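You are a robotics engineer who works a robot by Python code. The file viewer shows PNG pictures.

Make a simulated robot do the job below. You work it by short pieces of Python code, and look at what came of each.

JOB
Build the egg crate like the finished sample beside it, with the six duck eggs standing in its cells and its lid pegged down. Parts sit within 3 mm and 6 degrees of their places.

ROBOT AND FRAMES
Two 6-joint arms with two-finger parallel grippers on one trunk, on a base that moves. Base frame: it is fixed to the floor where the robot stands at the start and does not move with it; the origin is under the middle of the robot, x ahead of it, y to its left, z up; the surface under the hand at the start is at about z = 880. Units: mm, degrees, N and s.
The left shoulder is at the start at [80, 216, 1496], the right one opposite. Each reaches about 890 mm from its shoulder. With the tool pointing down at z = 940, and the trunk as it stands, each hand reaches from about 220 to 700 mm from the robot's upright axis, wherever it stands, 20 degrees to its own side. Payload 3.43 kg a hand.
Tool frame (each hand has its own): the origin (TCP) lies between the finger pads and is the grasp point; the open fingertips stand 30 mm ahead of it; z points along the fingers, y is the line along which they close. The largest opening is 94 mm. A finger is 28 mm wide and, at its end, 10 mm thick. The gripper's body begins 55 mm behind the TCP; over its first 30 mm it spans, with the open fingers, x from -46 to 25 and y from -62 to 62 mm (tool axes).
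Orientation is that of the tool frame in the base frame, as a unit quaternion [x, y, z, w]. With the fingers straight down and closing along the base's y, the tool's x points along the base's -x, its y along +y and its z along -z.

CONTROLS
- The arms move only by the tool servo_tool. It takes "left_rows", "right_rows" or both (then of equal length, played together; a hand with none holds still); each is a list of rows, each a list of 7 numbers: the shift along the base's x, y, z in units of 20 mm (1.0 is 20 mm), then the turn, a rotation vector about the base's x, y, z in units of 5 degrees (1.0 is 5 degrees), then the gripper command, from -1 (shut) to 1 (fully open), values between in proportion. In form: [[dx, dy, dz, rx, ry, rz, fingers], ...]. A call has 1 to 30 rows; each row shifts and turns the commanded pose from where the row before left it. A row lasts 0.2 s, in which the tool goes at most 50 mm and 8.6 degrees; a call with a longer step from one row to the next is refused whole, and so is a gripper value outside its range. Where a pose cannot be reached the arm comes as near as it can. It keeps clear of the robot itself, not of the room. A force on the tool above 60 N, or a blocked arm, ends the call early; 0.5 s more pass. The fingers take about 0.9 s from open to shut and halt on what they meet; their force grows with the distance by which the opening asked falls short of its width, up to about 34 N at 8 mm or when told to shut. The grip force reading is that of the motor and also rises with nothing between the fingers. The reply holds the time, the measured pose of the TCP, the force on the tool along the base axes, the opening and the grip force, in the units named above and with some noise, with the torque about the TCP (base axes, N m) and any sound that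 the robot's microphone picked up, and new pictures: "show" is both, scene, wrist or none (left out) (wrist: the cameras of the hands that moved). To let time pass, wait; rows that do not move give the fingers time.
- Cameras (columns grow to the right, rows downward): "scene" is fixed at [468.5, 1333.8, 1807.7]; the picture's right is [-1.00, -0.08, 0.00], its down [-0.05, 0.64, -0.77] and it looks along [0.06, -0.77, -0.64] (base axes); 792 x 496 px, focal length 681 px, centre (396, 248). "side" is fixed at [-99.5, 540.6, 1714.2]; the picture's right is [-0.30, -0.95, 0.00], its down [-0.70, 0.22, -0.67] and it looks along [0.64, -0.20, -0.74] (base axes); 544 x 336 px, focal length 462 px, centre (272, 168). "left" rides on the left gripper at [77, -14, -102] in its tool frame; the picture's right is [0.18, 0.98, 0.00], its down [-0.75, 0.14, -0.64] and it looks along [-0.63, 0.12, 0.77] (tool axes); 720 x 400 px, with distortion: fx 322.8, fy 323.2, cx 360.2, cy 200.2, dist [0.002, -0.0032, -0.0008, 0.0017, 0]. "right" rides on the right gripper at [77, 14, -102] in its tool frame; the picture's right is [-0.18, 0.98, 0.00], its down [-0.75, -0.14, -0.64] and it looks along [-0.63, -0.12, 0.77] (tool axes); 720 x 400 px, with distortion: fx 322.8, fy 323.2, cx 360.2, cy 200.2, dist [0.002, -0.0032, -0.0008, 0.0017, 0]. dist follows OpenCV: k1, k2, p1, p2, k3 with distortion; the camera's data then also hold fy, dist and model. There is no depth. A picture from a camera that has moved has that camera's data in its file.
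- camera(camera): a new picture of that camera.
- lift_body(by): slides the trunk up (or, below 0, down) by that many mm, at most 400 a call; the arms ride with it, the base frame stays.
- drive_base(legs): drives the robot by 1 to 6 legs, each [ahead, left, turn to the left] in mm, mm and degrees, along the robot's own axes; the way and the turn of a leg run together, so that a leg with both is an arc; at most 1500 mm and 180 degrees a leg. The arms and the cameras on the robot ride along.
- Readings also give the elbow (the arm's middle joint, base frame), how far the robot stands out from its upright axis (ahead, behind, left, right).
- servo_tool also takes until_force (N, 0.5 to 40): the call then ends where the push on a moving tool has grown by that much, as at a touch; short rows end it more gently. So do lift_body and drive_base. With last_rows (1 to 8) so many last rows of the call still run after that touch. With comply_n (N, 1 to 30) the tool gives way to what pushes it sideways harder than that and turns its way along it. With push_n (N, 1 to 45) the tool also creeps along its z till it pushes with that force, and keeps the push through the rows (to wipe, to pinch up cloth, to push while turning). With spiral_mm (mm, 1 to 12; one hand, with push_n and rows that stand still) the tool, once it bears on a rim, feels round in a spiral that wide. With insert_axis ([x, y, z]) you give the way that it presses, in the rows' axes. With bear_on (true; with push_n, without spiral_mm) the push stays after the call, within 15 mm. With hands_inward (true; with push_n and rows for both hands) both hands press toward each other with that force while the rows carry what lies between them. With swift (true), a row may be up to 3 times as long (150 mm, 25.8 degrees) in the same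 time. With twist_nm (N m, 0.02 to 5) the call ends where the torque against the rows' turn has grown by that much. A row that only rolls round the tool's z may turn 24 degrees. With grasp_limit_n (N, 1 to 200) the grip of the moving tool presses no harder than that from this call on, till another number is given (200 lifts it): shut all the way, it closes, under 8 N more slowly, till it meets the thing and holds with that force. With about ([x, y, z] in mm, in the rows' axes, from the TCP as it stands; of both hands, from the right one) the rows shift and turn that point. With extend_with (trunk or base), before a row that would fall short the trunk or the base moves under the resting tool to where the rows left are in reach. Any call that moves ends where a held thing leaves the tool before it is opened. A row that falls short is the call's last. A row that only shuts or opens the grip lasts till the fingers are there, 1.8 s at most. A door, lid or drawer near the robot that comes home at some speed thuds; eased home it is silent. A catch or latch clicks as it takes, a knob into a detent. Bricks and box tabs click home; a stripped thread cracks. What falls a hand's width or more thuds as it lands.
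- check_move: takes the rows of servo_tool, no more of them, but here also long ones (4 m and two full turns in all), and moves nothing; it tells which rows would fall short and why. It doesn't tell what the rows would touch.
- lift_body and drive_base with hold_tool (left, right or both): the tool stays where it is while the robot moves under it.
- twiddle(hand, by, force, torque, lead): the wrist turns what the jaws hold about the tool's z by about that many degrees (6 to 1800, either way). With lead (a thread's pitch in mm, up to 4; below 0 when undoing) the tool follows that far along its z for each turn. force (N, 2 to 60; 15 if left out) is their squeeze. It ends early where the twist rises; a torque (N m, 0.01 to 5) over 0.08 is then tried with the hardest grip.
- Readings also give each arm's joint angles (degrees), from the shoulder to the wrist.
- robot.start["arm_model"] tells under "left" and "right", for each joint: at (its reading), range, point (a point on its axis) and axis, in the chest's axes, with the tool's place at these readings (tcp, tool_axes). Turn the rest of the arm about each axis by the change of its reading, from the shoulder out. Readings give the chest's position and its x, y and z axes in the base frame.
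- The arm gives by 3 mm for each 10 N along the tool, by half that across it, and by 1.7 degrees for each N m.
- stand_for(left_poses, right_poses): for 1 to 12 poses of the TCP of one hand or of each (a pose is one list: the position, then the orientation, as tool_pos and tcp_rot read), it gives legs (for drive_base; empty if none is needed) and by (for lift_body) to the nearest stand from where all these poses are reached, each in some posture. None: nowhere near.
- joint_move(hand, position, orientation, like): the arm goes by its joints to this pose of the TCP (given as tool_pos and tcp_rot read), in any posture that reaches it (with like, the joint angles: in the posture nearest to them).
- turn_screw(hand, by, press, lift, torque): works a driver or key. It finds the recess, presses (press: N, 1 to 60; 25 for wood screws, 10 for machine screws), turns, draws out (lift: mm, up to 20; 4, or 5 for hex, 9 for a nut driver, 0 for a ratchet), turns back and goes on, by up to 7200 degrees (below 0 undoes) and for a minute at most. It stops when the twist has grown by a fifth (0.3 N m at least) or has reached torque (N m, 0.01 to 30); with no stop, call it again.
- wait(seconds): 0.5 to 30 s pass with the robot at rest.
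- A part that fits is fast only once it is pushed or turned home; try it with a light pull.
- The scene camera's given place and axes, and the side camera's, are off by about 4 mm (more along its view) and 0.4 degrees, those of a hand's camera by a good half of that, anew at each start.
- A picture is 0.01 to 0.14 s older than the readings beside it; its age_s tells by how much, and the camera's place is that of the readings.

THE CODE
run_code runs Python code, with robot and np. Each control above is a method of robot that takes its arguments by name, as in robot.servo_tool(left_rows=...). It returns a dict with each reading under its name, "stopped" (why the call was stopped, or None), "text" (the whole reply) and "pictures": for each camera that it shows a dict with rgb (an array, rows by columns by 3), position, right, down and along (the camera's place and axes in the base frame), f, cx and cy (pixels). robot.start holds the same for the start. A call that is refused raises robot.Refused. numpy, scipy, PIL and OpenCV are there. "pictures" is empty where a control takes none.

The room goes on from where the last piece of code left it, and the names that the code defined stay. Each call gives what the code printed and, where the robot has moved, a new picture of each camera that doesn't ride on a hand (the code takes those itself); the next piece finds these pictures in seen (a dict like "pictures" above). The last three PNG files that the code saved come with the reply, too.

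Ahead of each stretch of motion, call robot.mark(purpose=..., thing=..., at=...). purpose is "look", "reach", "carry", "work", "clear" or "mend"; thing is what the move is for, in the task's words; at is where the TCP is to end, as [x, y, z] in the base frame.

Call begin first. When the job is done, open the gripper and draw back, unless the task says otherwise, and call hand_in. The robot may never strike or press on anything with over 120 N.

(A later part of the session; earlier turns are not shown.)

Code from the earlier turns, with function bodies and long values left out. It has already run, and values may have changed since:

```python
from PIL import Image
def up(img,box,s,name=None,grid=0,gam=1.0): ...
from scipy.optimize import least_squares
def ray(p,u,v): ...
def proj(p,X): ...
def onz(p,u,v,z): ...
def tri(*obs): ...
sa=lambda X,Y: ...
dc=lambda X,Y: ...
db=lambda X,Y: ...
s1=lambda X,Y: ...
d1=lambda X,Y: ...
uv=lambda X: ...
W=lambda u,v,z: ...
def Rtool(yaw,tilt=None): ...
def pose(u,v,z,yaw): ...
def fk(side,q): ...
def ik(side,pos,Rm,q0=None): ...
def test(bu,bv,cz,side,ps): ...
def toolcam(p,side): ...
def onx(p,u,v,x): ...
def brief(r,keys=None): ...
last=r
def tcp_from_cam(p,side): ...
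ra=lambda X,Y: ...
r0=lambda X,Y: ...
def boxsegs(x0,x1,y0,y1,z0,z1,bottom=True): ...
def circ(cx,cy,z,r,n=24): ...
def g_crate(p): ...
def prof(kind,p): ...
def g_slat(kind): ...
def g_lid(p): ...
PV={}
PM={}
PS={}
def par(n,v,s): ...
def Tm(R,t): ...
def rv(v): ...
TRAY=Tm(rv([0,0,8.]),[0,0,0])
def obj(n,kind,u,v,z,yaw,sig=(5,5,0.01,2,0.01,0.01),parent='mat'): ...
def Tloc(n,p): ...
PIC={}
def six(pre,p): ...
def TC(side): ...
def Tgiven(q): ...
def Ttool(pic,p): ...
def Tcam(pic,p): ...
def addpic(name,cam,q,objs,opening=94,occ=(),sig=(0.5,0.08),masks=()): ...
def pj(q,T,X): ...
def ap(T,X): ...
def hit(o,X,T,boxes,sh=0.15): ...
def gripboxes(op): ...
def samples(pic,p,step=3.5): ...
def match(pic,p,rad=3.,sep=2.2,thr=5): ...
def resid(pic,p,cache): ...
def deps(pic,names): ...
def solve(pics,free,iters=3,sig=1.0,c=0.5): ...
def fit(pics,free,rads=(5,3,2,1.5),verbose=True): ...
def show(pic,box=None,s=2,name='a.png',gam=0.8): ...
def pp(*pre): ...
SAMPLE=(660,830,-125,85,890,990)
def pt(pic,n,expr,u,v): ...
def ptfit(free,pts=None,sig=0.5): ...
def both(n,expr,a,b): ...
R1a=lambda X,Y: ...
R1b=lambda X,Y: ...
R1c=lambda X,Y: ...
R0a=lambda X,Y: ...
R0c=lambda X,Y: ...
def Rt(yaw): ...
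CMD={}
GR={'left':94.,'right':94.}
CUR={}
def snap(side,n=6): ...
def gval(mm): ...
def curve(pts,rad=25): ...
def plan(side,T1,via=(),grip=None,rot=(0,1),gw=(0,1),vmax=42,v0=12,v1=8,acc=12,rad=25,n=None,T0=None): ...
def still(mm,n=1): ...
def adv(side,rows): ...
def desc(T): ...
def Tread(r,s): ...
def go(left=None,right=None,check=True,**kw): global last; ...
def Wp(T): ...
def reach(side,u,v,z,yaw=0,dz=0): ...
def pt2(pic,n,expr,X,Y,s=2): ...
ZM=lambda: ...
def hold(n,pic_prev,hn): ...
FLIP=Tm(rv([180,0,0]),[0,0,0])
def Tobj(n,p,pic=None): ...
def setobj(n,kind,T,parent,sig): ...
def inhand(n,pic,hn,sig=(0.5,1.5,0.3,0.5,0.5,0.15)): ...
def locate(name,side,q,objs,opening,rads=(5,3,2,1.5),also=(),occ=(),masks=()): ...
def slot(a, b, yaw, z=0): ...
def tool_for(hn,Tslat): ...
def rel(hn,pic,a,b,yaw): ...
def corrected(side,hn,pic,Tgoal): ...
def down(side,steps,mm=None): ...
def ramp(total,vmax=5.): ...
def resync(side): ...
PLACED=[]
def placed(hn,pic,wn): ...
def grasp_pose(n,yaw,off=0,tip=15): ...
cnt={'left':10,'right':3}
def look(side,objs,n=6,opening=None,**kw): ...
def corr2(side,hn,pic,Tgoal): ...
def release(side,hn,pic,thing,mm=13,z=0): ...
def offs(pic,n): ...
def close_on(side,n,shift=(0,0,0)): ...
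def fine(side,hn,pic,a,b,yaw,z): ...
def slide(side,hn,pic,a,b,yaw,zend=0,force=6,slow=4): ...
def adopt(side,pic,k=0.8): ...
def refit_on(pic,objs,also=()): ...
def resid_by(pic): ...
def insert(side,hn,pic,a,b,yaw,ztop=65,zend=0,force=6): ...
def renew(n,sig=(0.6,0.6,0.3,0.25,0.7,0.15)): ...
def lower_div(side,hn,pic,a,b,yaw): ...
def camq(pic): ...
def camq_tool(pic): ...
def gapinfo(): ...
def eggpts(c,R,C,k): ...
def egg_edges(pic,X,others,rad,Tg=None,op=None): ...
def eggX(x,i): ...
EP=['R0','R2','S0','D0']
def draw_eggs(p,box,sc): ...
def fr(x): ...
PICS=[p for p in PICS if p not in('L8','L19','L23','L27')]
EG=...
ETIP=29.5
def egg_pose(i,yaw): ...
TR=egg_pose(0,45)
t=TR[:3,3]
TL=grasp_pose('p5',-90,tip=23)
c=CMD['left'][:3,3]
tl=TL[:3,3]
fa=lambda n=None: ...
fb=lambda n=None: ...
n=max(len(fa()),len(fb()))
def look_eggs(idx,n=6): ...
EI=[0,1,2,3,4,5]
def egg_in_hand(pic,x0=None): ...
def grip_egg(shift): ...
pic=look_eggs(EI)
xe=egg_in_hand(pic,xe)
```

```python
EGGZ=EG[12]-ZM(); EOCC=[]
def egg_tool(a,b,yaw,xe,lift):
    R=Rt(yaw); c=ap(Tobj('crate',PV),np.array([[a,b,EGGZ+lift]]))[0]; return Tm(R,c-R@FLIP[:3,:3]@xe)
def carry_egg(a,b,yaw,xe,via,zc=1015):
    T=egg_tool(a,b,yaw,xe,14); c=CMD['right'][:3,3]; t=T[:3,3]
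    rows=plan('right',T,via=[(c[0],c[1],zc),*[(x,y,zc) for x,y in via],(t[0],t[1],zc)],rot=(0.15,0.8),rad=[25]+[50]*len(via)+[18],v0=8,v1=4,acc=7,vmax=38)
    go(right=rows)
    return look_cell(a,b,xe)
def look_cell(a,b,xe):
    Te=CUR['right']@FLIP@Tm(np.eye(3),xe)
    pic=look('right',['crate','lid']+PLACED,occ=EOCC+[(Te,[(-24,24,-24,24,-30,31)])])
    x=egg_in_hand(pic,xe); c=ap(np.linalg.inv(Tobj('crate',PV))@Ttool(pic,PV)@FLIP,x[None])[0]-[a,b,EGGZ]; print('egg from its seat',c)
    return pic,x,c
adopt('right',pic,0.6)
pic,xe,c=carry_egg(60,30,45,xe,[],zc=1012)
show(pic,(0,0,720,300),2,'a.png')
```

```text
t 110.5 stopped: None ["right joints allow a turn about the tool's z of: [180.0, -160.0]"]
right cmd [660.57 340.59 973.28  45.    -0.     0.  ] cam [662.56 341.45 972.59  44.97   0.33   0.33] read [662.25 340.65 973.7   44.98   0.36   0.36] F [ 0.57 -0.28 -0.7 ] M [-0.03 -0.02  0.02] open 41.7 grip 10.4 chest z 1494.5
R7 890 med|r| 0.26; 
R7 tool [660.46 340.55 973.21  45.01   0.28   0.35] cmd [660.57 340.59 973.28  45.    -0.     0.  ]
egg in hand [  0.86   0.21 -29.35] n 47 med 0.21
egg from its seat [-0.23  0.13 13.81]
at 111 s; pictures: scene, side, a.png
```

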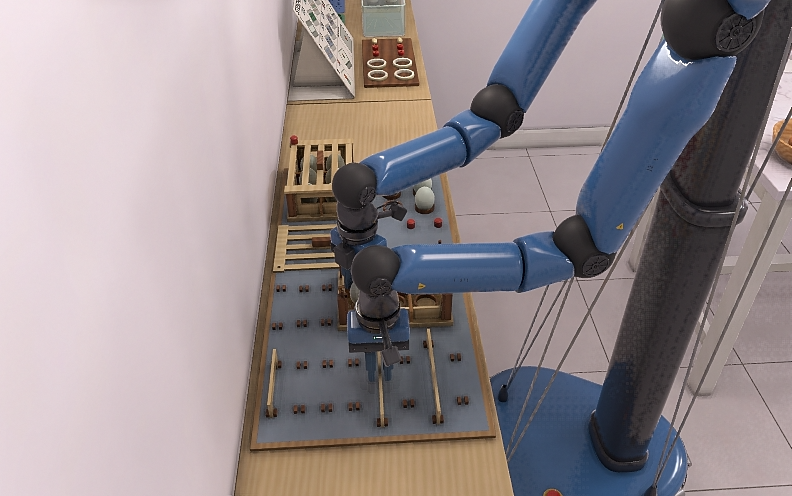

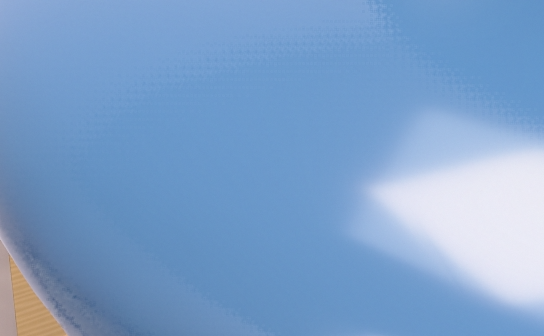

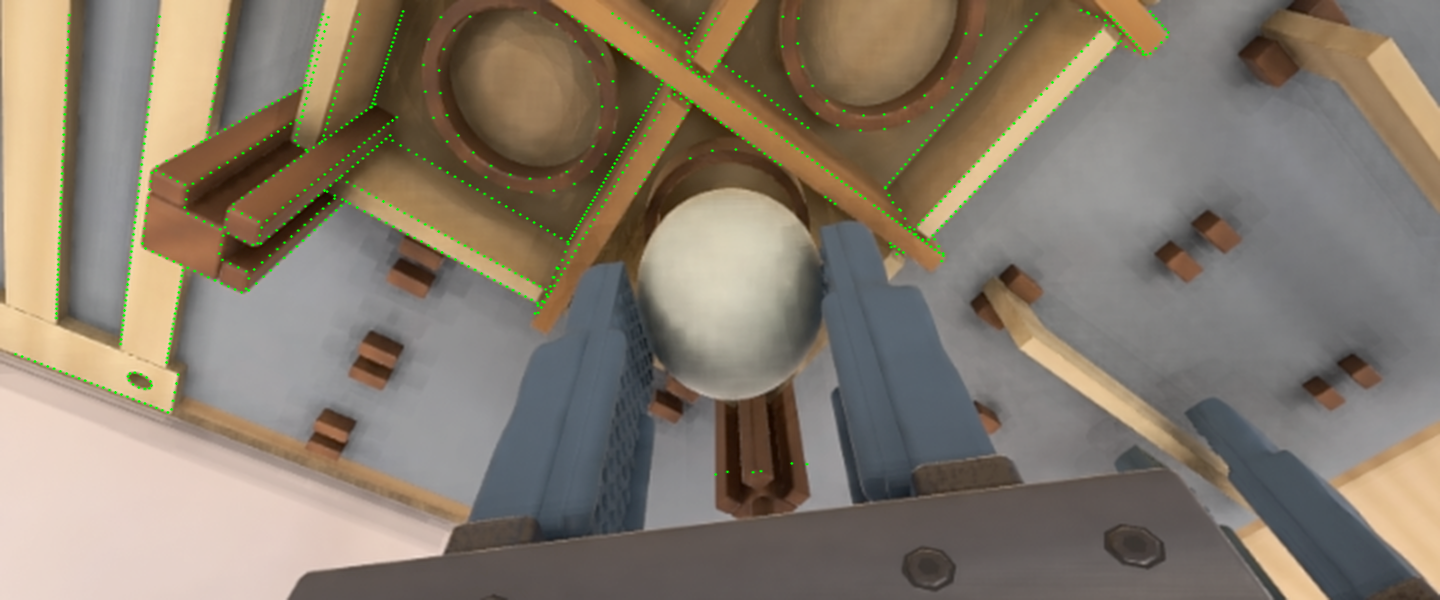

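```python
def set_egg(c):
    T=CMD['right'].copy(); T[:3,3]-=Tobj('crate',PV)[:3,:3]@np.array([c[0],c[1],3.5]); rest=c[2]-3.5-3.3
    r=go(right=plan('right',T,n=1)+down('right',ramp(rest,4)+[1.8,1.0,0.6]),until_force=4,check=False)
    if r['stopped']: resync('right')
def egg_seat(a,b,pic):
    Tc=Tcam(pic,PV); q=PIC[pic]['q']; T=Tobj('crate',PV); x=np.zeros(5)
    X=lambda x:ap(T@Tm(rv([x[3],x[4],0]),x[:3]+[a,b,EGGZ]),eggpts([0,0,0],*EG[13:16]))
    for rad in(6,3,2):
        m,N=egg_edges(pic,X(x),[],rad)
        s=least_squares(lambda x:np.r_[(pj(q,Tc,X(x))@N.T).max(0)-(m*N).sum(1),x/np.array([3,3,1,6,6])],x,loss='cauchy',f_scale=0.5); x=s.x
    print('egg in cell',(a,b),'offset, tilt',x,'n',len(m)); return x
set_egg(c); pic,xe,c=look_cell(60,30,xe)
if c[2]<1.5:
    robot.mark(purpose='clear',thing='first duck egg',at=Wp(CMD['right']))
    go(right=still(52),check=False)
    EOCC.append((Tobj('crate',PV),[(38,82,8,52,0,58)]))
    pic=look('right',['crate','lid']+PLACED,occ=EOCC); egg_seat(60,30,pic)
    up(PIC[pic]['q']['rgb'],(240,40,500,260),4,'a.png')
```

```text
t 111.9 stopped: None ["right joints allow a turn about the tool's z of: [180.0, -160.0]"]
right cmd [660.8  340.46 959.37  45.    -0.     0.  ] cam [660.01 340.76 959.66  44.96   0.25   0.3 ] read [660.78 340.25 959.5   44.98   0.36   0.36] F [-0.01 -0.1  -1.9 ] M [-0.02 -0.02 -0.01] open 41.7 grip 10.2 chest z 1494.5
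R8 911 med|r| 0.31; 
R8 tool [659.59 340.41 959.71  45.05   0.32   0.35] cmd [660.8  340.46 959.37  45.    -0.     0.  ]
egg in hand [  0.92   0.21 -29.29] n 48 med 0.06
egg from its seat [-1.14 -0.05  0.37]
t 112.7 stopped: None ["right joints allow a turn about the tool's z of: [180.0, -160.0]"]
right cmd [660.8  340.46 959.37  45.    -0.     0.  ] cam [660.42 340.98 959.13  44.96   0.24   0.32] read [661.32 340.48 959.1   44.98   0.36   0.36] F [ 0.03  0.2  -0.2 ] M [ 0.02 -0.    0.02] open 51.8 grip 0.0 chest z 1494.5
R9 919 med|r| 0.28; 
R9 tool [660.27 340.65 959.22  45.06   0.31   0.37] cmd [660.8  340.46 959.37  45.    -0.     0.  ]
egg in cell (60, 30) offset, tilt [-0.66  0.36 -0.03 -0.03  0.52] n 65
at 113 s; pictures: scene, side, a.png
```

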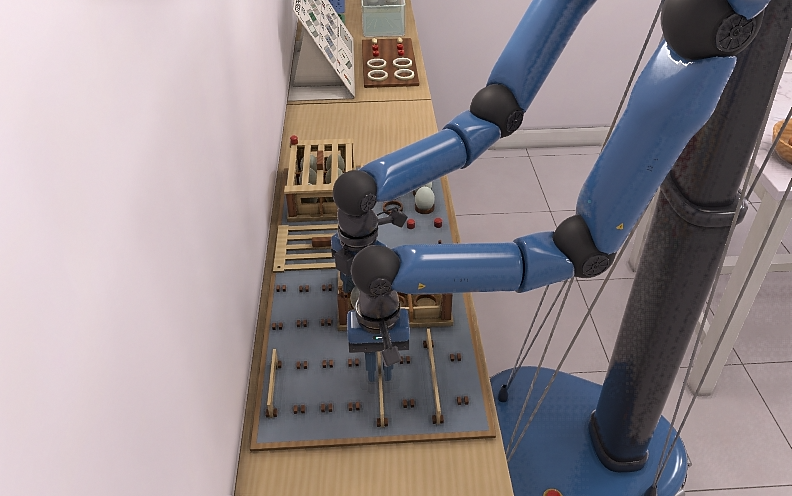

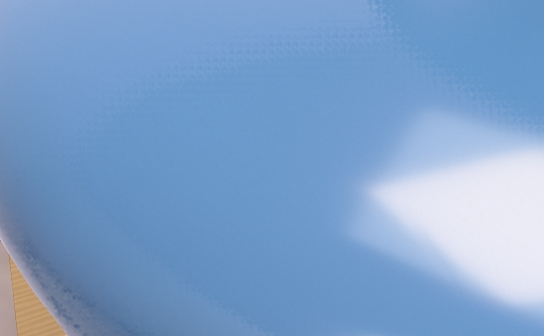

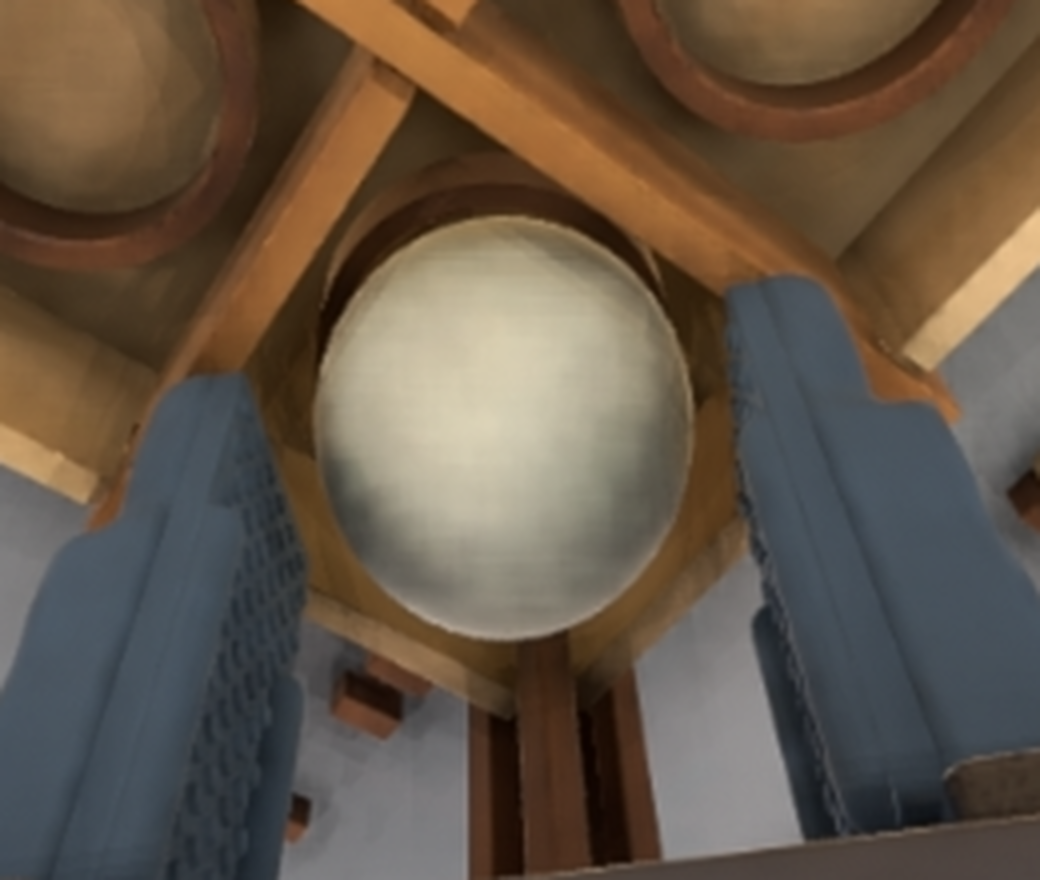

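```python
def fetch_egg(i,yaw,name,via=()):
    T=egg_pose(i,yaw); c=CMD['right'][:3,3]; t=T[:3,3]
    robot.mark(purpose='reach',thing=name,at=Wp(T))
    rows=plan('right',T,via=[(c[0],c[1],1022),*[(x,y,1022) for x,y in via],(t[0],t[1],1015)],grip=55,gw=(0.2,0.5),rot=(0.13,0.82),rad=[22]+[50]*len(via)+[24],v0=8,v1=4,acc=9)
    go(right=rows)
    pic=look_eggs(EI); d=T[:3,3]-Ttool(pic,PV)[:3,3]; print('to go',d)
    if np.abs(d).max()>4: raise Exception('far off')
    grip_egg(d*np.array([0.8,0.8,1])+[0,0,0.2]); EI.remove(i)
    if not 39<last['right_opening']<45: raise Exception('grip')
    if EI: pic=look_eggs(EI); adopt('right',pic,0.6)
    else:
        cnt['right']+=1; pic='R%d'%cnt['right']; addpic(pic,'right',snap('right',6),[],opening=42)
    xe=egg_in_hand(pic); return xe
def put_egg(a,b,xe,c,name):
    set_egg(c); pic,xe,c=look_cell(a,b,xe)
    if c[2]>1.8: raise Exception('not down')
    robot.mark(purpose='clear',thing=name,at=Wp(CMD['right']))
    go(right=still(52),check=False)
    EOCC.append((Tobj('crate',PV),[(a-22,a+22,b-22,b+22,0,58)]))
    pic=look('right',['crate','lid']+PLACED,occ=EOCC); egg_seat(a,b,pic); adopt('right',pic,0.6); return pic
adopt('right',pic,0.6); PICS.append('R7')
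xe=fetch_egg(3,-45,'second duck egg')
robot.mark(purpose='carry',thing='second duck egg',at=Wp(slot(-60,30,0,ETIP+30)))
pic,xe,c=carry_egg(-60,30,-45,xe,[(568,240)],zc=1015)
show(pic,(0,0,720,300),1.5,'a.png')
```

```text
t 116.8 stopped: None ["right joints allow a turn about the tool's z of: [130.0, -210.0]"]
right cmd [512.59  19.1  948.13 -45.    -0.    -0.  ] cam [515.08  19.17 948.15 -45.18   0.3   -0.5 ] read [513.52  18.82 950.2  -44.98   0.26  -0.51] F [ 0.86 -0.32  0.  ] M [ 0.03 -0.    0.  ] open 56.0 grip 0.0 chest z 1494.5
R10 n 97 med 0.22 tool [514.08  18.29 949.28 -45.2    0.16  -0.51]
to go [-1.48  0.81 -1.15]
t 119.3 stopped: None ["right joints allow a turn about the tool's z of: [130.0, -210.0]"]
right cmd [511.41  19.75 947.19 -45.    -0.    -0.  ] cam [511.46  19.94 947.38 -45.19   0.3   -0.4 ] read [512.55  19.15 947.6  -44.98   0.26  -0.51] F [-1.23 -0.13 -0.9 ] M [-0.03  0.02  0.  ] open 41.8 grip 9.8 chest z 1494.5
R11 n 26 med 0.23 tool [512.83  18.53 948.34 -45.21   0.29  -0.42]
egg in hand [  0.6    0.14 -29.39] n 53 med 0.19
t 122.9 stopped: None ["right joints allow a turn about the tool's z of: [80.0, -260.0]"]
right cmd [540.57 340.18 973.44 -45.    -0.    -0.  ] cam [540.48 342.05 972.88 -45.22   0.22  -0.3 ] read [539.69 343.03 972.4  -44.98   0.21  -0.36] F [-0.16  0.32 -0.8 ] M [0.03 0.05 0.  ] open 41.5 grip 9.8 chest z 1494.5
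R12 542 med|r| 0.31; 
R12 tool [539.32 340.96 972.59 -45.12   0.09  -0.38] cmd [540.57 340.18 973.44 -45.    -0.    -0.  ]
egg in hand [  0.67   0.15 -29.32] n 49 med 0.25
egg from its seat [-1.12  0.86 13.22]
at 123 s; pictures: scene, side, a.png
```

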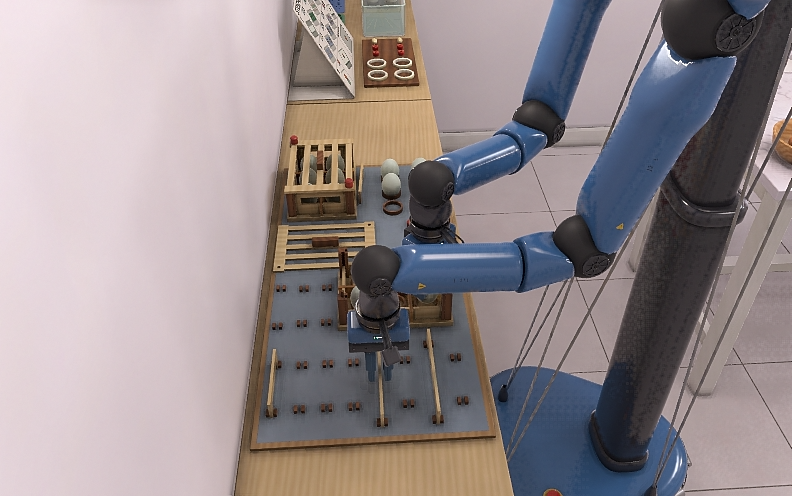

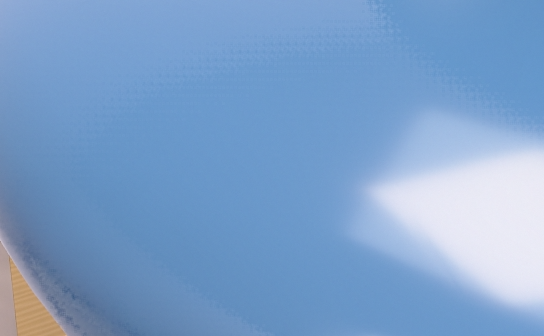

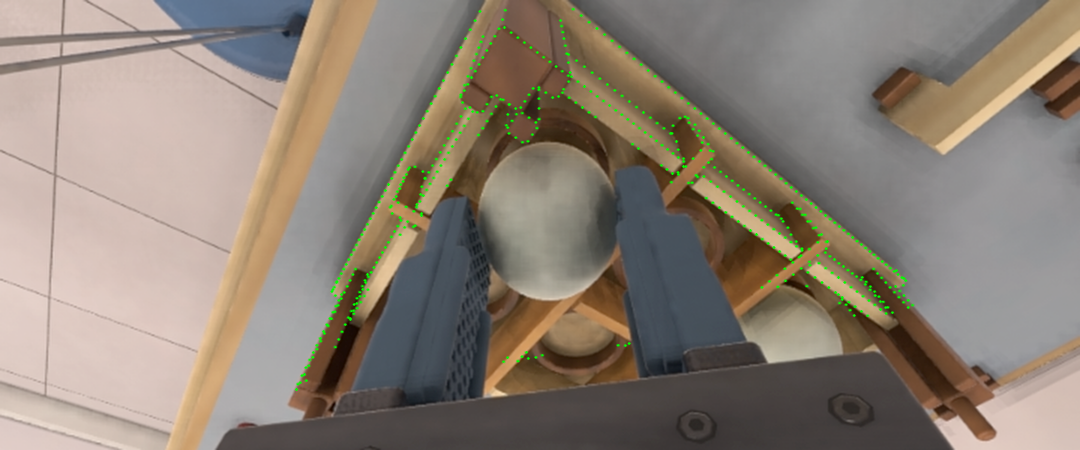

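```python
pic=put_egg(-60,30,xe,c,'second duck egg')
xe=fetch_egg(1,-45,'third duck egg',via=[(575,240)])
robot.mark(purpose='carry',thing='third duck egg',at=Wp(slot(0,30,0,ETIP+30)))
pic,xe,c=carry_egg(0,30,-45,xe,[],zc=1020)
show(pic,(0,0,720,300),1.5,'a.png')
```

```text
t 124.4 stopped: None ["right joints allow a turn about the tool's z of: [80.0, -260.0]"]
right cmd [541.68 339.31 960.13 -45.    -0.    -0.  ] cam [541.13 341.07 959.11 -45.16   0.25  -0.37] read [542.11 338.65 959.5  -44.98   0.26  -0.51] F [ 0.07 -0.92  0.2 ] M [-0.   -0.01 -0.01] open 41.5 grip 10.3 chest z 1494.5
R13 367 med|r| 0.25; 
R13 tool [541.22 343.33 959.69 -45.11   0.26  -0.4 ] cmd [541.68 339.31 960.13 -45.    -0.    -0.  ]
egg in hand [  0.56   0.17 -29.5 ] n 47 med 0.22
egg from its seat [0.84 3.24 0.13]
t 125.2 stopped: None ["right joints allow a turn about the tool's z of: [80.0, -260.0]"]
right cmd [541.68 339.31 960.13 -45.    -0.    -0.  ] cam [541.41 341.02 958.8  -45.17   0.25  -0.36] read [542.29 338.52 959.2  -44.98   0.26  -0.51] F [0.21 0.07 0.3 ] M [0.   0.01 0.01] open 51.4 grip 0.1 chest z 1494.5
R14 337 med|r| 0.34; 
R14 tool [541.34 343.07 959.22 -45.04   0.25  -0.39] cmd [541.68 339.31 960.13 -45.    -0.    -0.  ]
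egg in cell (-60, 30) offset, tilt [ 0.5   3.22 -0.61  0.62  0.32] n 70
t 128.8 stopped: None ["right joints allow a turn about the tool's z of: [140.0, -200.0]"]
right cmd [584.08 -41.   948.13 -45.    -0.    -0.  ] cam [585.52 -44.09 946.4  -45.03   0.18  -0.26] read [584.51 -43.67 947.6  -45.09   0.1   -0.31] F [-0.82 -0.09  0.8 ] M [-0.02 -0.01  0.  ] open 55.7 grip 0.1 chest z 1494.5
R15 n 207 med 0.24 tool [584.32 -43.9  948.42 -45.08   0.01  -0.28]
to go [-0.23  2.9  -0.29]
t 130.8 stopped: None ["right joints allow a turn about the tool's z of: [140.0, -200.0]"]
right cmd [583.9  -38.68 948.04 -45.    -0.    -0.  ] cam [585.71 -40.61 946.34 -45.11   0.04  -0.23] read [585.32 -40.76 947.4  -45.09   0.1   -0.31] F [-0.14  0.42  0.5 ] M [ 0.01 -0.01  0.03] open 41.8 grip 9.8 chest z 1494.5
R16 n 139 med 0.22 tool [585.09 -41.88 947.78 -45.08  -0.03  -0.23]
egg in hand [  1.5    0.17 -29.44] n 53 med 0.23
t 134.8 stopped: None ["right joints allow a turn about the tool's z of: [80.0, -250.0]"]
right cmd [601.23 339.22 973.49 -45.    -0.    -0.  ] cam [600.34 340.06 974.51 -45.19   0.41  -0.34] read [600.74 340.51 974.7  -45.09   0.36  -0.31] F [-0.17  0.23 -0.4 ] M [-0.02  0.01 -0.04] open 41.0 grip 10.0 chest z 1494.5
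R17 866 med|r| 0.25; 
R17 tool [599.72 339.18 973.59 -45.06   0.31  -0.31] cmd [601.23 339.22 973.49 -45.    -0.    -0.  ]
egg in hand [  1.62   0.28 -30.47] n 49 med 0.34
egg from its seat [-1.51  0.13 13.07]
at 135 s; pictures: scene, side, a.png
```

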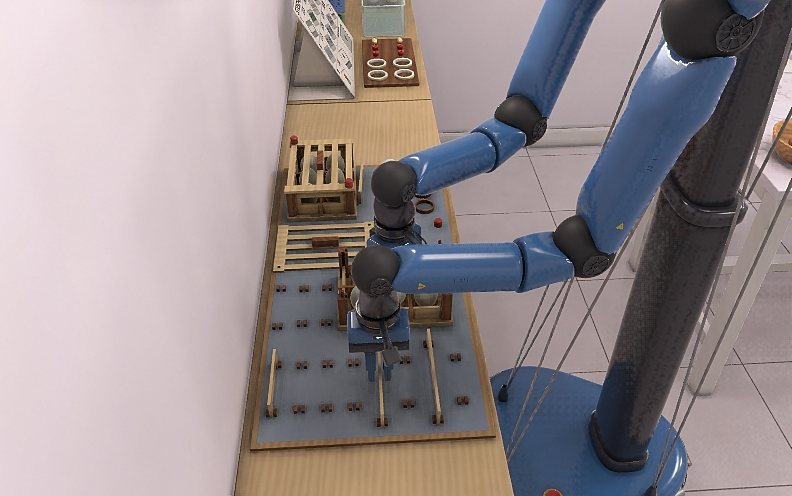

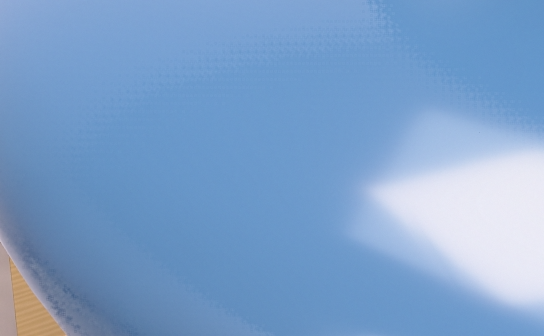

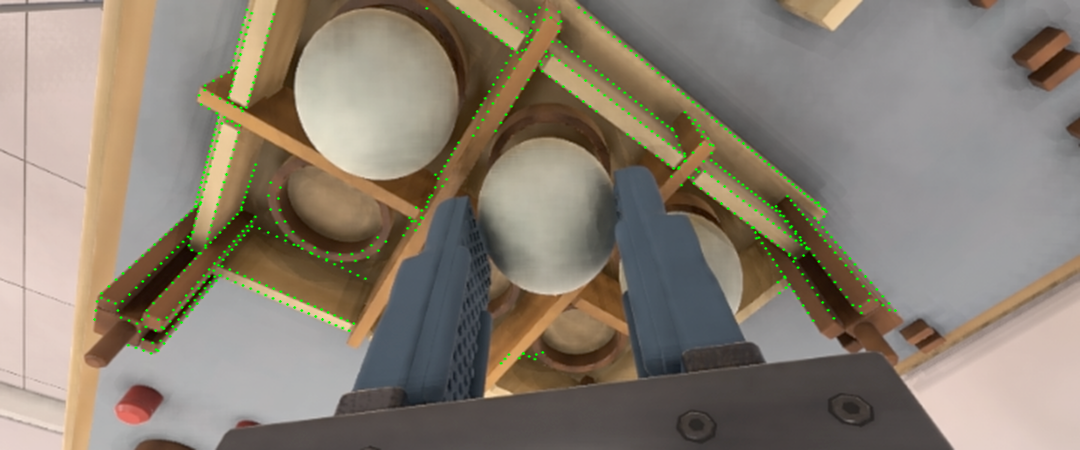

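```python
egg_seat(-60,30,pic)
def locate(name,side,q,objs,opening,rads=(5,3,2,1.5),also=(),occ=(),masks=()):
    addpic(name,side,q,objs,opening=opening,occ=[SAMPLE,*occ],sig=(1.0,0.12),masks=masks)
    cam=CUR[side][:3,3]; rd=Tread(last,side)[:3,3]; best=None; ks=[name+'.'+k for k in('x','y','z','rx','ry','rz')]
    m=(rd-cam)*0.4+(CMD[side][:3,3]-cam)*0.25
    for k,v in zip(ks,m): PM[k]=v
    keep={n:PV[n] for n in PV if n.split('.')[0] in also}
    for st in(m,np.zeros(3),rd-cam,CMD[side][:3,3]-cam):
        PV.update(zip(ks,[*st,0,0,0])); PV.update(keep)
        fit([name],lambda n:n.startswith(name+'.') or n.split('.')[0] in also,rads=rads,verbose=False)
        r=resid(name,PV,{}); sc=np.sum(np.exp(-(r/0.5)**2))
        if best is None or sc>best[0]+3: best=(sc,{n:PV[n] for n in ks+list(keep)},PIC[name]['obs'],len(r),np.median(np.abs(r)))
    PV.update(best[1]); PIC[name]['obs']=best[2]
    print(name,best[3],'med %.2f'%best[4],'tool',desc(Ttool(name,PV)))
pic=put_egg(0,30,xe,c,'third duck egg')
egg_seat(-60,30,pic)
show(pic,(0,0,720,300),2,'a.png')
```

```text
egg in cell (-60, 30) offset, tilt [ 0.62 -1.38 -0.28  0.12 -0.24] n 72
t 136.3 stopped: None ["right joints allow a turn about the tool's z of: [80.0, -250.0]"]
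right cmd [602.74 339.08 960.32 -45.    -0.    -0.  ] cam [603.22 340.65 960.55 -45.07   0.39  -0.37] read [602.11 340.92 961.7  -45.09   0.36  -0.31] F [ 0.24 -0.44  1.1 ] M [ 0.03 -0.02 -0.02] open 41.0 grip 10.1 chest z 1494.6
R18 889 med 0.28 tool [601.67 338.72 960.87 -45.08   0.33  -0.34]
egg in hand [  1.57   0.26 -30.67] n 51 med 0.30
egg from its seat [ 0.51 -0.33  0.14]
t 137.1 stopped: None ["right joints allow a turn about the tool's z of: [80.0, -250.0]"]
right cmd [602.74 339.08 960.32 -45.    -0.    -0.  ] cam [603.27 340.58 959.41 -45.17   0.41  -0.34] read [603.01 340.19 959.7  -45.09   0.36  -0.31] F [0.72 0.1  0.3 ] M [ 0.    0.   -0.02] open 52.2 grip 0.0 chest z 1496.0
R19 844 med 0.25 tool [602.06 339.35 959.45 -45.06   0.38  -0.37]
egg in cell (0, 30) offset, tilt [-0.39 -0.79 -0.17 -0.06  0.08] n 70
egg in cell (-60, 30) offset, tilt [ 0.59 -1.49 -0.5   0.23  0.11] n 72
at 137 s; pictures: scene, side, a.png
```

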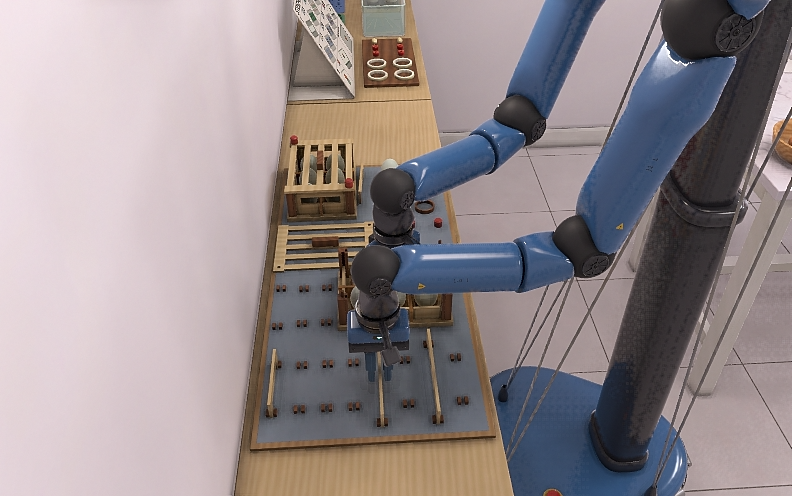

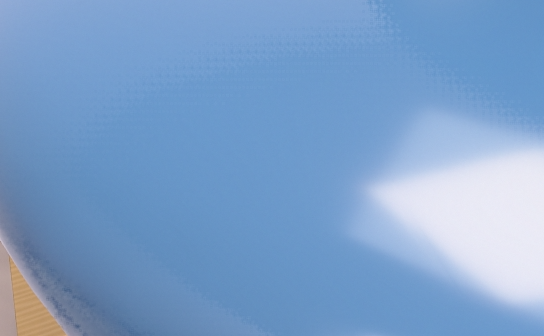

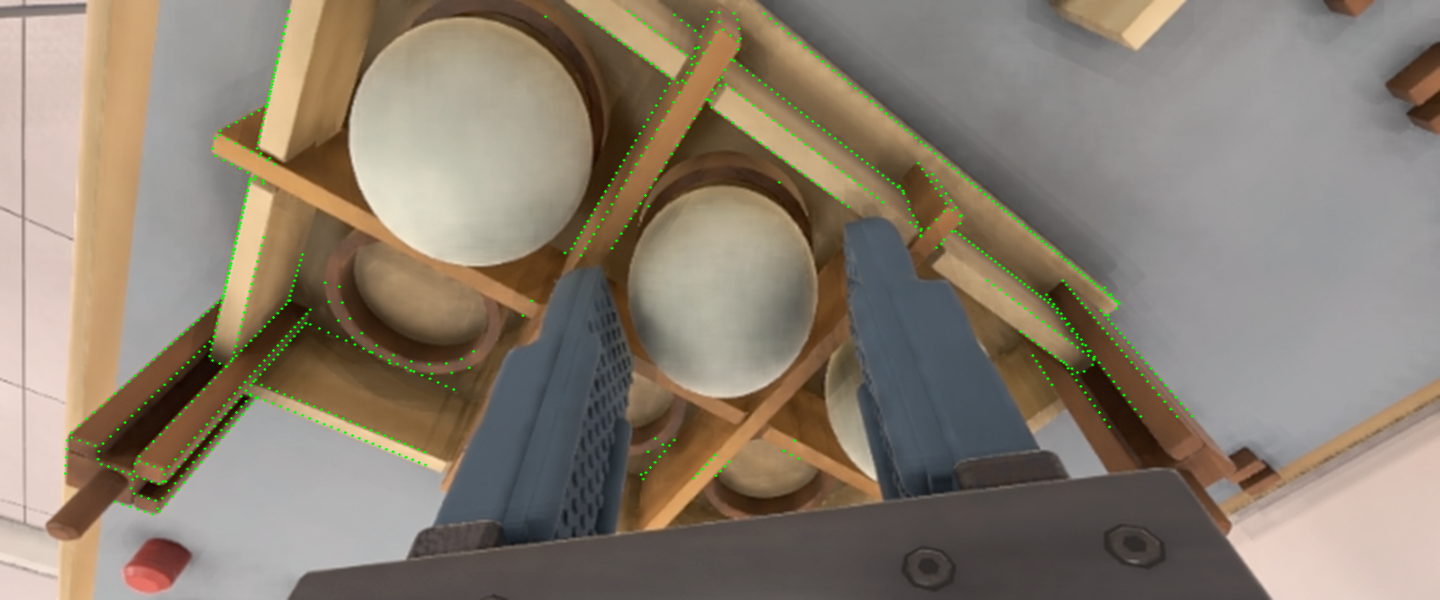

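```python
ETIP=28.0
def set_egg(c,xe):
    gap=max(0,28.7-(EGGZ-xe[2]-30))     # fingertips stay just above the walls
    T=CMD['right'].copy(); T[:3,3]-=Tobj('crate',PV)[:3,:3]@np.array([c[0],c[1],3.5]); rest=c[2]-gap-3.5-3.3
    r=go(right=plan('right',T,n=1)+down('right',ramp(rest,4)+[1.8,1.0,0.6]),until_force=4,check=False)
    if r['stopped']: resync('right')
def put_egg(a,b,xe,c,name):
    set_egg(c,xe); pic,xe,c=look_cell(a,b,xe)
    if c[2]>2.6: raise Exception('not down')
    robot.mark(purpose='clear',thing=name,at=Wp(CMD['right']))
    go(right=still(52),check=False)
    EOCC.append((Tobj('crate',PV),[(a-22,a+22,b-22,b+22,0,58)]))
    pic=look('right',['crate','lid']+PLACED,occ=EOCC); egg_seat(a,b,pic); adopt('right',pic,0.6); return pic
xe=fetch_egg(4,-45,'fourth duck egg',via=[(590,240)])
robot.mark(purpose='carry',thing='fourth duck egg',at=Wp(slot(60,-30,0,ETIP+30)))
pic,xe,c=carry_egg(60,-30,-45,xe,[],zc=1014)
show(pic,(0,0,720,300),1.5,'a.png')
```

```text
t 141.0 stopped: None ["right joints allow a turn about the tool's z of: [140.0, -200.0]"]
right cmd [512.21 -40.8  946.63 -45.    -0.    -0.  ] cam [512.79 -42.39 947.25 -45.13   0.16  -0.17] read [513.68 -42.5  948.1  -45.09   0.05  -0.41] F [-0.13  0.52 -0.1 ] M [ 0.01 -0.02 -0.02] open 56.2 grip 0.1 chest z 1496.0
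R20 n 98 med 0.22 tool [512.76 -42.63 947.64 -45.13  -0.09  -0.36]
to go [-0.55  1.82 -1.01]
t 142.7 stopped: None ["right joints allow a turn about the tool's z of: [140.0, -200.0]"]
right cmd [511.77 -39.34 945.82 -45.    -0.    -0.  ] cam [512.73 -39.86 945.4  -45.14   0.16  -0.23] read [511.46 -40.37 946.5  -45.09   0.1   -0.31] F [0.65 0.31 0.7 ] M [-0.   -0.01  0.02] open 41.8 grip 9.6 chest z 1496.1
R21 n 26 med 0.24 tool [512.8  -41.19 946.74 -45.14   0.15  -0.23]
egg in hand [  0.4    0.22 -28.27] n 53 med 0.22
t 146.5 stopped: None ["right joints allow a turn about the tool's z of: [90.0, -240.0]"]
right cmd [660.14 279.69 972.32 -45.    -0.    -0.  ] cam [659.48 281.45 970.7  -45.17   0.08  -0.12] read [660.76 281.18 973.   -45.09   0.1   -0.31] F [ 0.1  -0.72 -0.3 ] M [-0.02 -0.03 -0.03] open 41.7 grip 10.2 chest z 1496.1
R22 582 med 0.24 tool [659.45 279.93 971.84 -45.17   0.03  -0.19]
egg in hand [  0.37   0.2  -28.29] n 50 med 0.24
egg from its seat [-0.56  0.25 13.5 ]
at 147 s; pictures: scene, side, a.png
```

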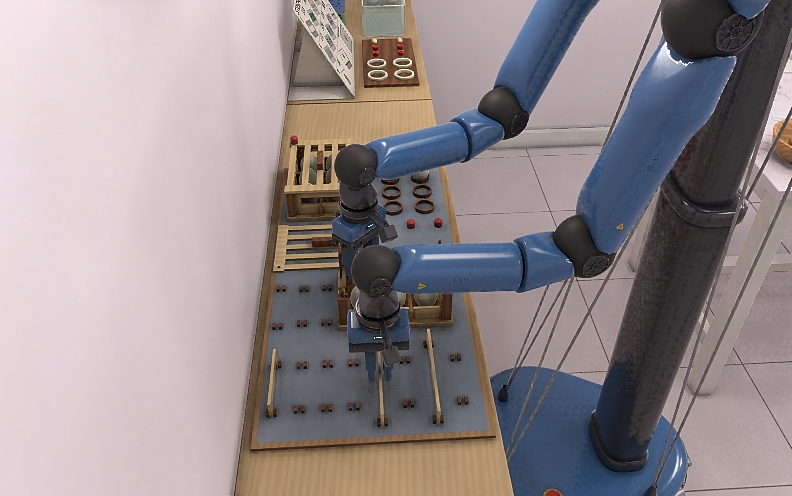

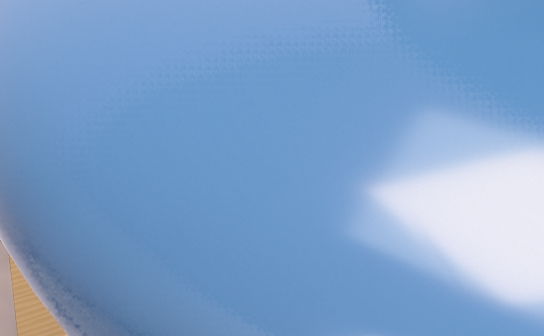

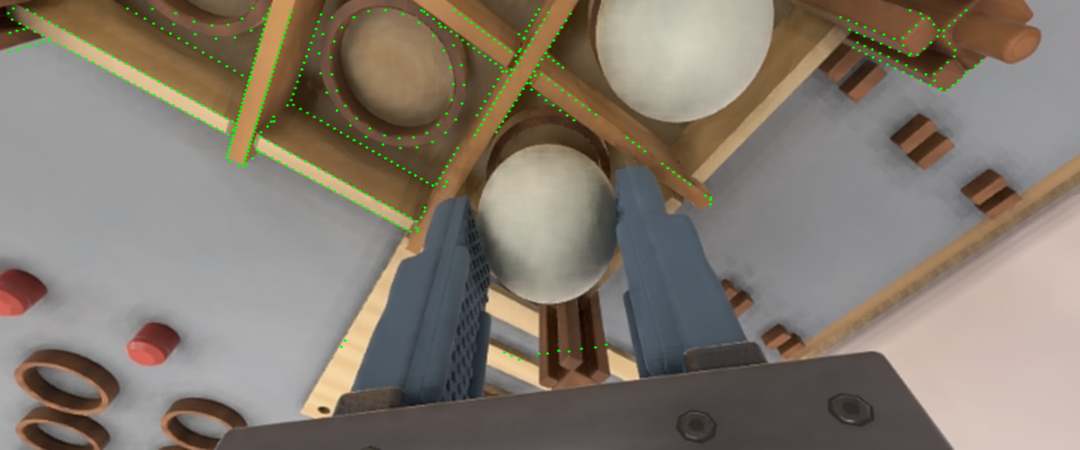

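```python
pic=put_egg(60,-30,xe,c,'fourth duck egg')
xe=fetch_egg(2,45,'fifth duck egg')
robot.mark(purpose='carry',thing='fifth duck egg',at=Wp(slot(-60,-30,0,ETIP+30)))
pic,xe,c=carry_egg(-60,-30,45,xe,[(572,215)],zc=1021)
show(pic,(0,0,720,300),1.5,'a.png')
```

```text
t 147.9 stopped: None ["right joints allow a turn about the tool's z of: [90.0, -240.0]"]
right cmd [660.7  279.43 959.67 -45.    -0.    -0.  ] cam [659.98 280.03 959.86 -45.01   0.14  -0.15] read [662.41 279.94 959.7  -45.09   0.1   -0.31] F [ 0.65  1.02 -1.  ] M [-0.01  0.01 -0.01] open 41.7 grip 10.5 chest z 1496.1
R23 527 med 0.19 tool [659.81 279.42 959.77 -45.17   0.08  -0.12]
egg in hand [  0.47   0.18 -28.17] n 47 med 0.22
egg from its seat [-0.3  -0.14  1.55]
t 148.7 stopped: None ["right joints allow a turn about the tool's z of: [90.0, -240.0]"]
right cmd [660.7  279.43 959.67 -45.    -0.    -0.  ] cam [660.03 278.86 958.66 -45.17   0.03  -0.12] read [659.41 279.45 959.3  -45.09   0.1   -0.31] F [-0.21  0.64 -0.6 ] M [-0.03  0.02  0.  ] open 52.0 grip 0.0 chest z 1496.1
R24 570 med 0.22 tool [658.97 279.63 959.29 -45.22  -0.05  -0.15]
egg in cell (60, -30) offset, tilt [-1.3   0.05 -0.02 -0.87 -0.2 ] n 68
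t 152.8 stopped: None ["right joints allow a turn about the tool's z of: [230.0, -100.0]"]
right cmd [ 583.87 -100.83  946.63   45.     -0.      0.  ] cam [584.9  -99.53 945.37  44.62   0.22   0.54] read [586.42 -99.78 947.1   44.72   0.22   0.43] F [-0.17  0.23  0.1 ] M [-0.01  0.01 -0.01] open 54.9 grip 0.0 chest z 1496.1
R25 n 94 med 0.23 tool [584.93 -98.61 946.86  44.81   0.24   0.46]
to go [-1.06 -2.22 -0.23]
t 154.5 stopped: None ["right joints allow a turn about the tool's z of: [230.0, -100.0]"]
right cmd [ 583.02 -102.6   946.6    45.     -0.      0.  ] cam [ 583.87 -102.49  946.66   44.71    0.19    0.16] read [ 583.67 -101.42  946.9    44.87    0.18    0.18] F [-0.2  -0.68  0.6 ] M [-0.01  0.   -0.01] open 41.9 grip 9.5 chest z 1496.1
R26 n 33 med 0.18 tool [ 583.48 -100.82  947.19   44.7     0.19    0.17]
egg in hand [  0.29   0.26 -28.77] n 51 med 0.24
t 158.6 stopped: None ["right joints allow a turn about the tool's z of: [180.0, -160.0]"]
right cmd [539.73 280.9  972.82  45.     0.     0.  ] cam [539.33 282.59 971.67  44.83   0.19   0.16] read [541.19 280.41 971.6   44.87   0.18   0.18] F [ 0.1   0.69 -0.7 ] M [-0.01 -0.03 -0.04] open 41.8 grip 10.1 chest z 1496.1
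R27 911 med 0.26 tool [538.78 281.31 971.5   44.89   0.19   0.13]
egg in hand [  0.31   0.26 -28.68] n 50 med 0.23
egg from its seat [-1.03  0.49 12.77]
at 159 s; pictures: scene, side, a.png
```

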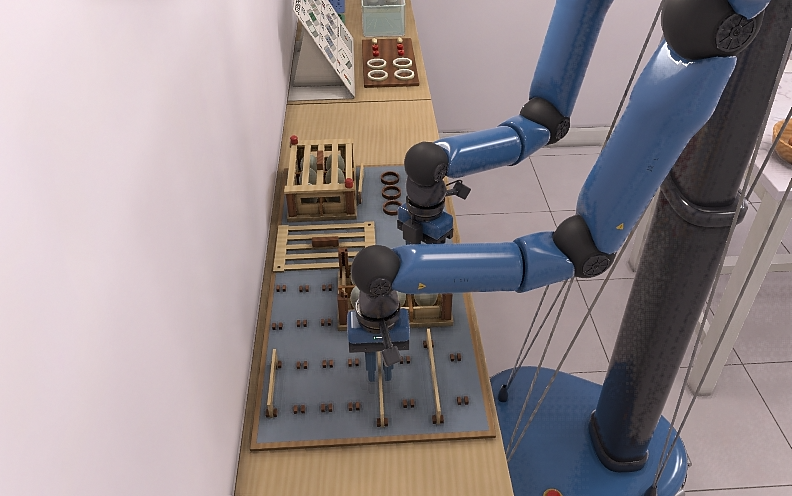

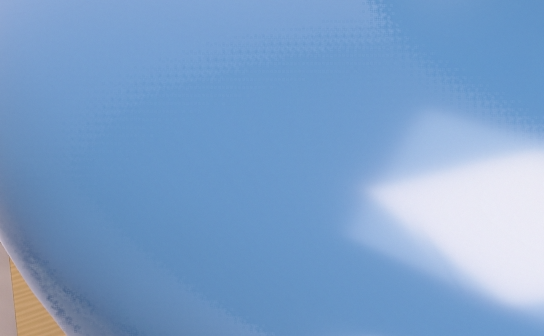

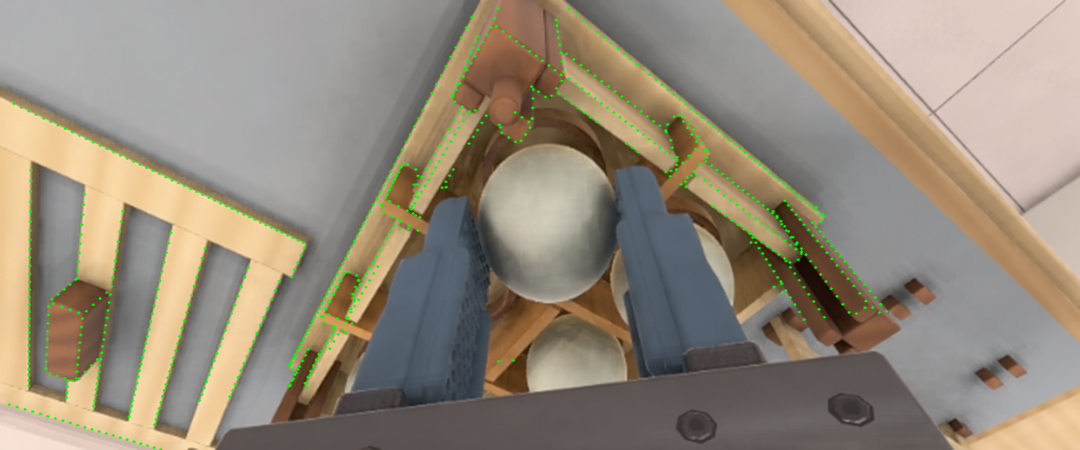

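```python
pic=put_egg(-60,-30,xe,c,'fifth duck egg')
xe=fetch_egg(5,45,'sixth duck egg',via=[(548,200)])
robot.mark(purpose='carry',thing='sixth duck egg',at=Wp(slot(0,-30,0,ETIP+30)))
pic,xe,c=carry_egg(0,-30,45,xe,[(590,190)],zc=1021)
show(pic,(0,0,720,300),1.5,'a.png')
```

```text
t 159.9 stopped: None ["right joints allow a turn about the tool's z of: [180.0, -160.0]"]
right cmd [540.76 280.4  960.51  45.     0.     0.  ] cam [541.15 281.42 959.51  44.77   0.22   0.15] read [542.65 280.71 960.6   44.87   0.18   0.18] F [ 0.68  0.51 -1.2 ] M [-0.02  0.   -0.01] open 41.8 grip 10.5 chest z 1496.1
R28 917 med 0.28 tool [540.62 281.44 960.83  44.88   0.21   0.1 ]
egg in hand [  0.33   0.26 -28.58] n 48 med 0.03
egg from its seat [0.81 0.63 2.19]
t 160.9 stopped: None ["right joints allow a turn about the tool's z of: [180.0, -160.0]"]
right cmd [540.76 280.4  960.51  45.     0.     0.  ] cam [541.33 281.3  959.21  44.78   0.23   0.15] read [542.83 280.58 960.2   44.87   0.18   0.18] F [1.13 0.85 0.  ] M [ 0.03 -0.03  0.  ] open 51.8 grip 0.0 chest z 1496.1
R29 864 med 0.25 tool [541.03 281.2  960.39  44.88   0.23   0.08]
egg in cell (-60, -30) offset, tilt [ 1.43  0.22 -0.14  0.34 -0.12] n 68
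t 165.0 stopped: None ["right joints allow a turn about the tool's z of: [240.0, -100.0]"]
right cmd [ 511.97 -100.7   946.63   45.      0.      0.  ] cam [ 511.86 -100.    945.81   44.79    0.09    0.05] read [ 511.15 -102.23  946.4    44.82    0.14   -0.07] F [-0.54  0.48 -0.4 ] M [ 0.06 -0.02  0.01] open 54.6 grip 0.0 chest z 1496.1
R30 n 61 med 0.21 tool [511.26 -99.63 946.83  44.79   0.09   0.06]
to go [ 0.71 -1.07 -0.2 ]
t 166.4 stopped: None ["right joints allow a turn about the tool's z of: [240.0, -100.0]"]
right cmd [ 512.54 -101.55  946.63   45.      0.      0.  ] cam [ 511.54 -101.76  944.99   44.8     0.5     0.09] read [ 512.7  -102.65  946.2    44.82    0.58    0.07] F [ 0.51 -1.38  0.2 ] M [-0.03  0.    0.01] open 41.7 grip 9.8 chest z 1496.1
egg in hand [  0.41   0.17 -28.31] n 52 med 0.23
t 170.4 stopped: None ["right joints allow a turn about the tool's z of: [180.0, -160.0]"]
right cmd [599.87 280.57 972.37  45.     0.     0.  ] cam [599.99 280.81 970.67  44.75   0.23   0.19] read [601.21 280.66 971.9   44.72   0.29   0.22] F [ 0.31  0.06 -1.4 ] M [0.   0.   0.01] open 41.7 grip 9.8 chest z 1496.1
R32 1028 med 0.25 tool [599.1  280.76 972.59  44.83   0.22   0.06]
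egg in hand [  0.41   0.16 -28.31] n 50 med 0.01
egg from its seat [-0.81  0.31 14.23]
at 170 s; pictures: scene, side, a.png
```

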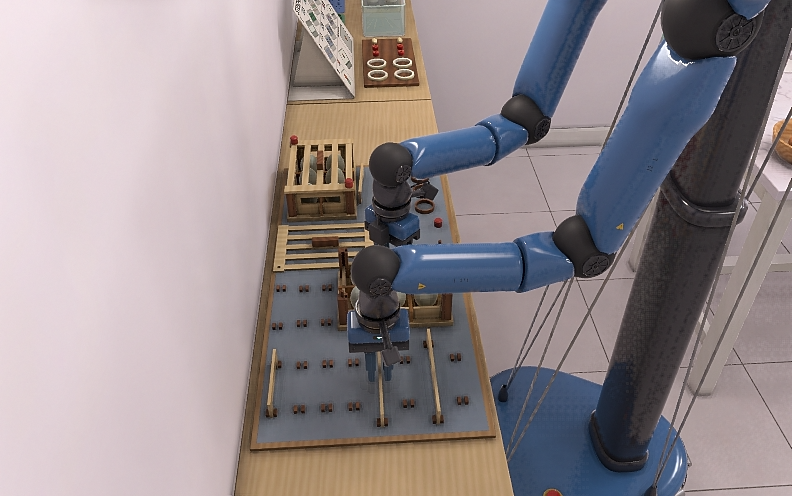

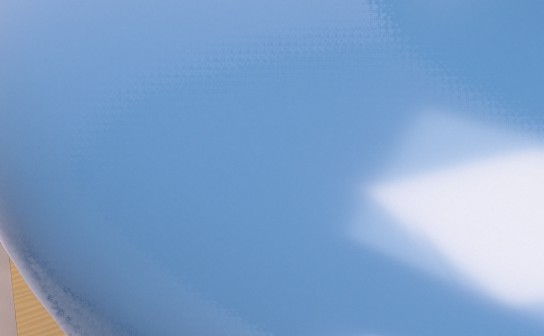

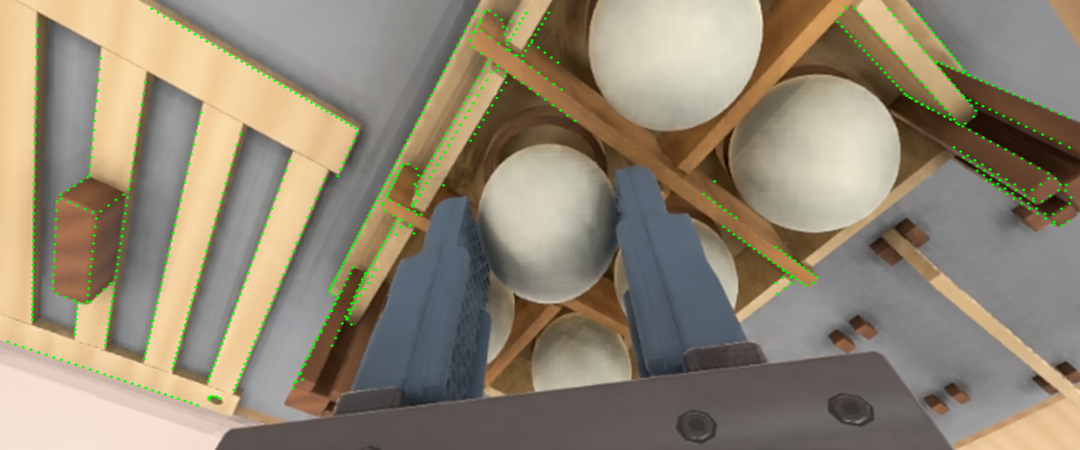

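```python
pic=put_egg(0,-30,xe,c,'sixth duck egg')
for a,b in[(-60,-30),(-60,30)]: egg_seat(a,b,pic)
obj('smp','crate',745,-50,0,90,sig=(8,8,0.01,3,0.01,0.01)); obj('slid','lid',0,0,65,0,sig=(1,1,1,0.5,0.01,0.01),parent='smp')
print(uv(onz(camq('R0'),240+963/5,120+182/5,0)*0+0) if 0 else '', onz(camq('R0'),240+963/5,120+182/5,ZM()+12), onz(camq('R2'),128/2,123/2,ZM()+12), onz(camq('R1'),420/5,20+425/5,ZM()+12),onz(camq('R1'),835/5,20+978/5,ZM()+12))
```

```text
t 171.9 stopped: None ["right joints allow a turn about the tool's z of: [180.0, -160.0]"]
right cmd [600.68 280.26 958.96  45.     0.     0.  ] cam [600.81 280.82 959.4   44.77   0.28   0.1 ] read [601.55 279.5  960.7   44.72   0.29   0.22] F [ 0.72 -0.61 -0.8 ] M [ 0.01 -0.01  0.02] open 41.7 grip 9.8 chest z 1496.1
R33 948 med 0.26 tool [599.9  280.92 959.85  44.85   0.25   0.04]
egg in hand [  0.42   0.15 -28.3 ] n 49 med 0.02
egg from its seat [-0.02  0.48  1.49]
t 172.6 stopped: None ["right joints allow a turn about the tool's z of: [180.0, -160.0]"]
right cmd [600.68 280.26 958.96  45.     0.     0.  ] cam [601.14 280.89 959.21  44.76   0.29   0.1 ] read [601.88 279.66 960.5   44.72   0.29   0.22] F [-0.68  0.2   0.1 ] M [-0.02  0.    0.03] open 51.8 grip 0.1 chest z 1496.1
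R34 913 med 0.30 tool [600.16 281.01 959.27  44.84   0.23   0.07]
egg in cell (0, -30) offset, tilt [-0.06  0.68  0.22  0.27  0.15] n 72
egg in cell (-60, -30) offset, tilt [ 1.57  0.47 -0.24  0.02  0.42] n 44
egg in cell (-60, 30) offset, tilt [ 0.53 -1.69 -0.35 -0.6   0.12] n 64
 [667.15  49.42 900.63] [ 667.04 -163.12  900.63] [666.65  51.76 900.63] [820.2   50.21 900.63]
at 173 s; pictures: scene, side
```

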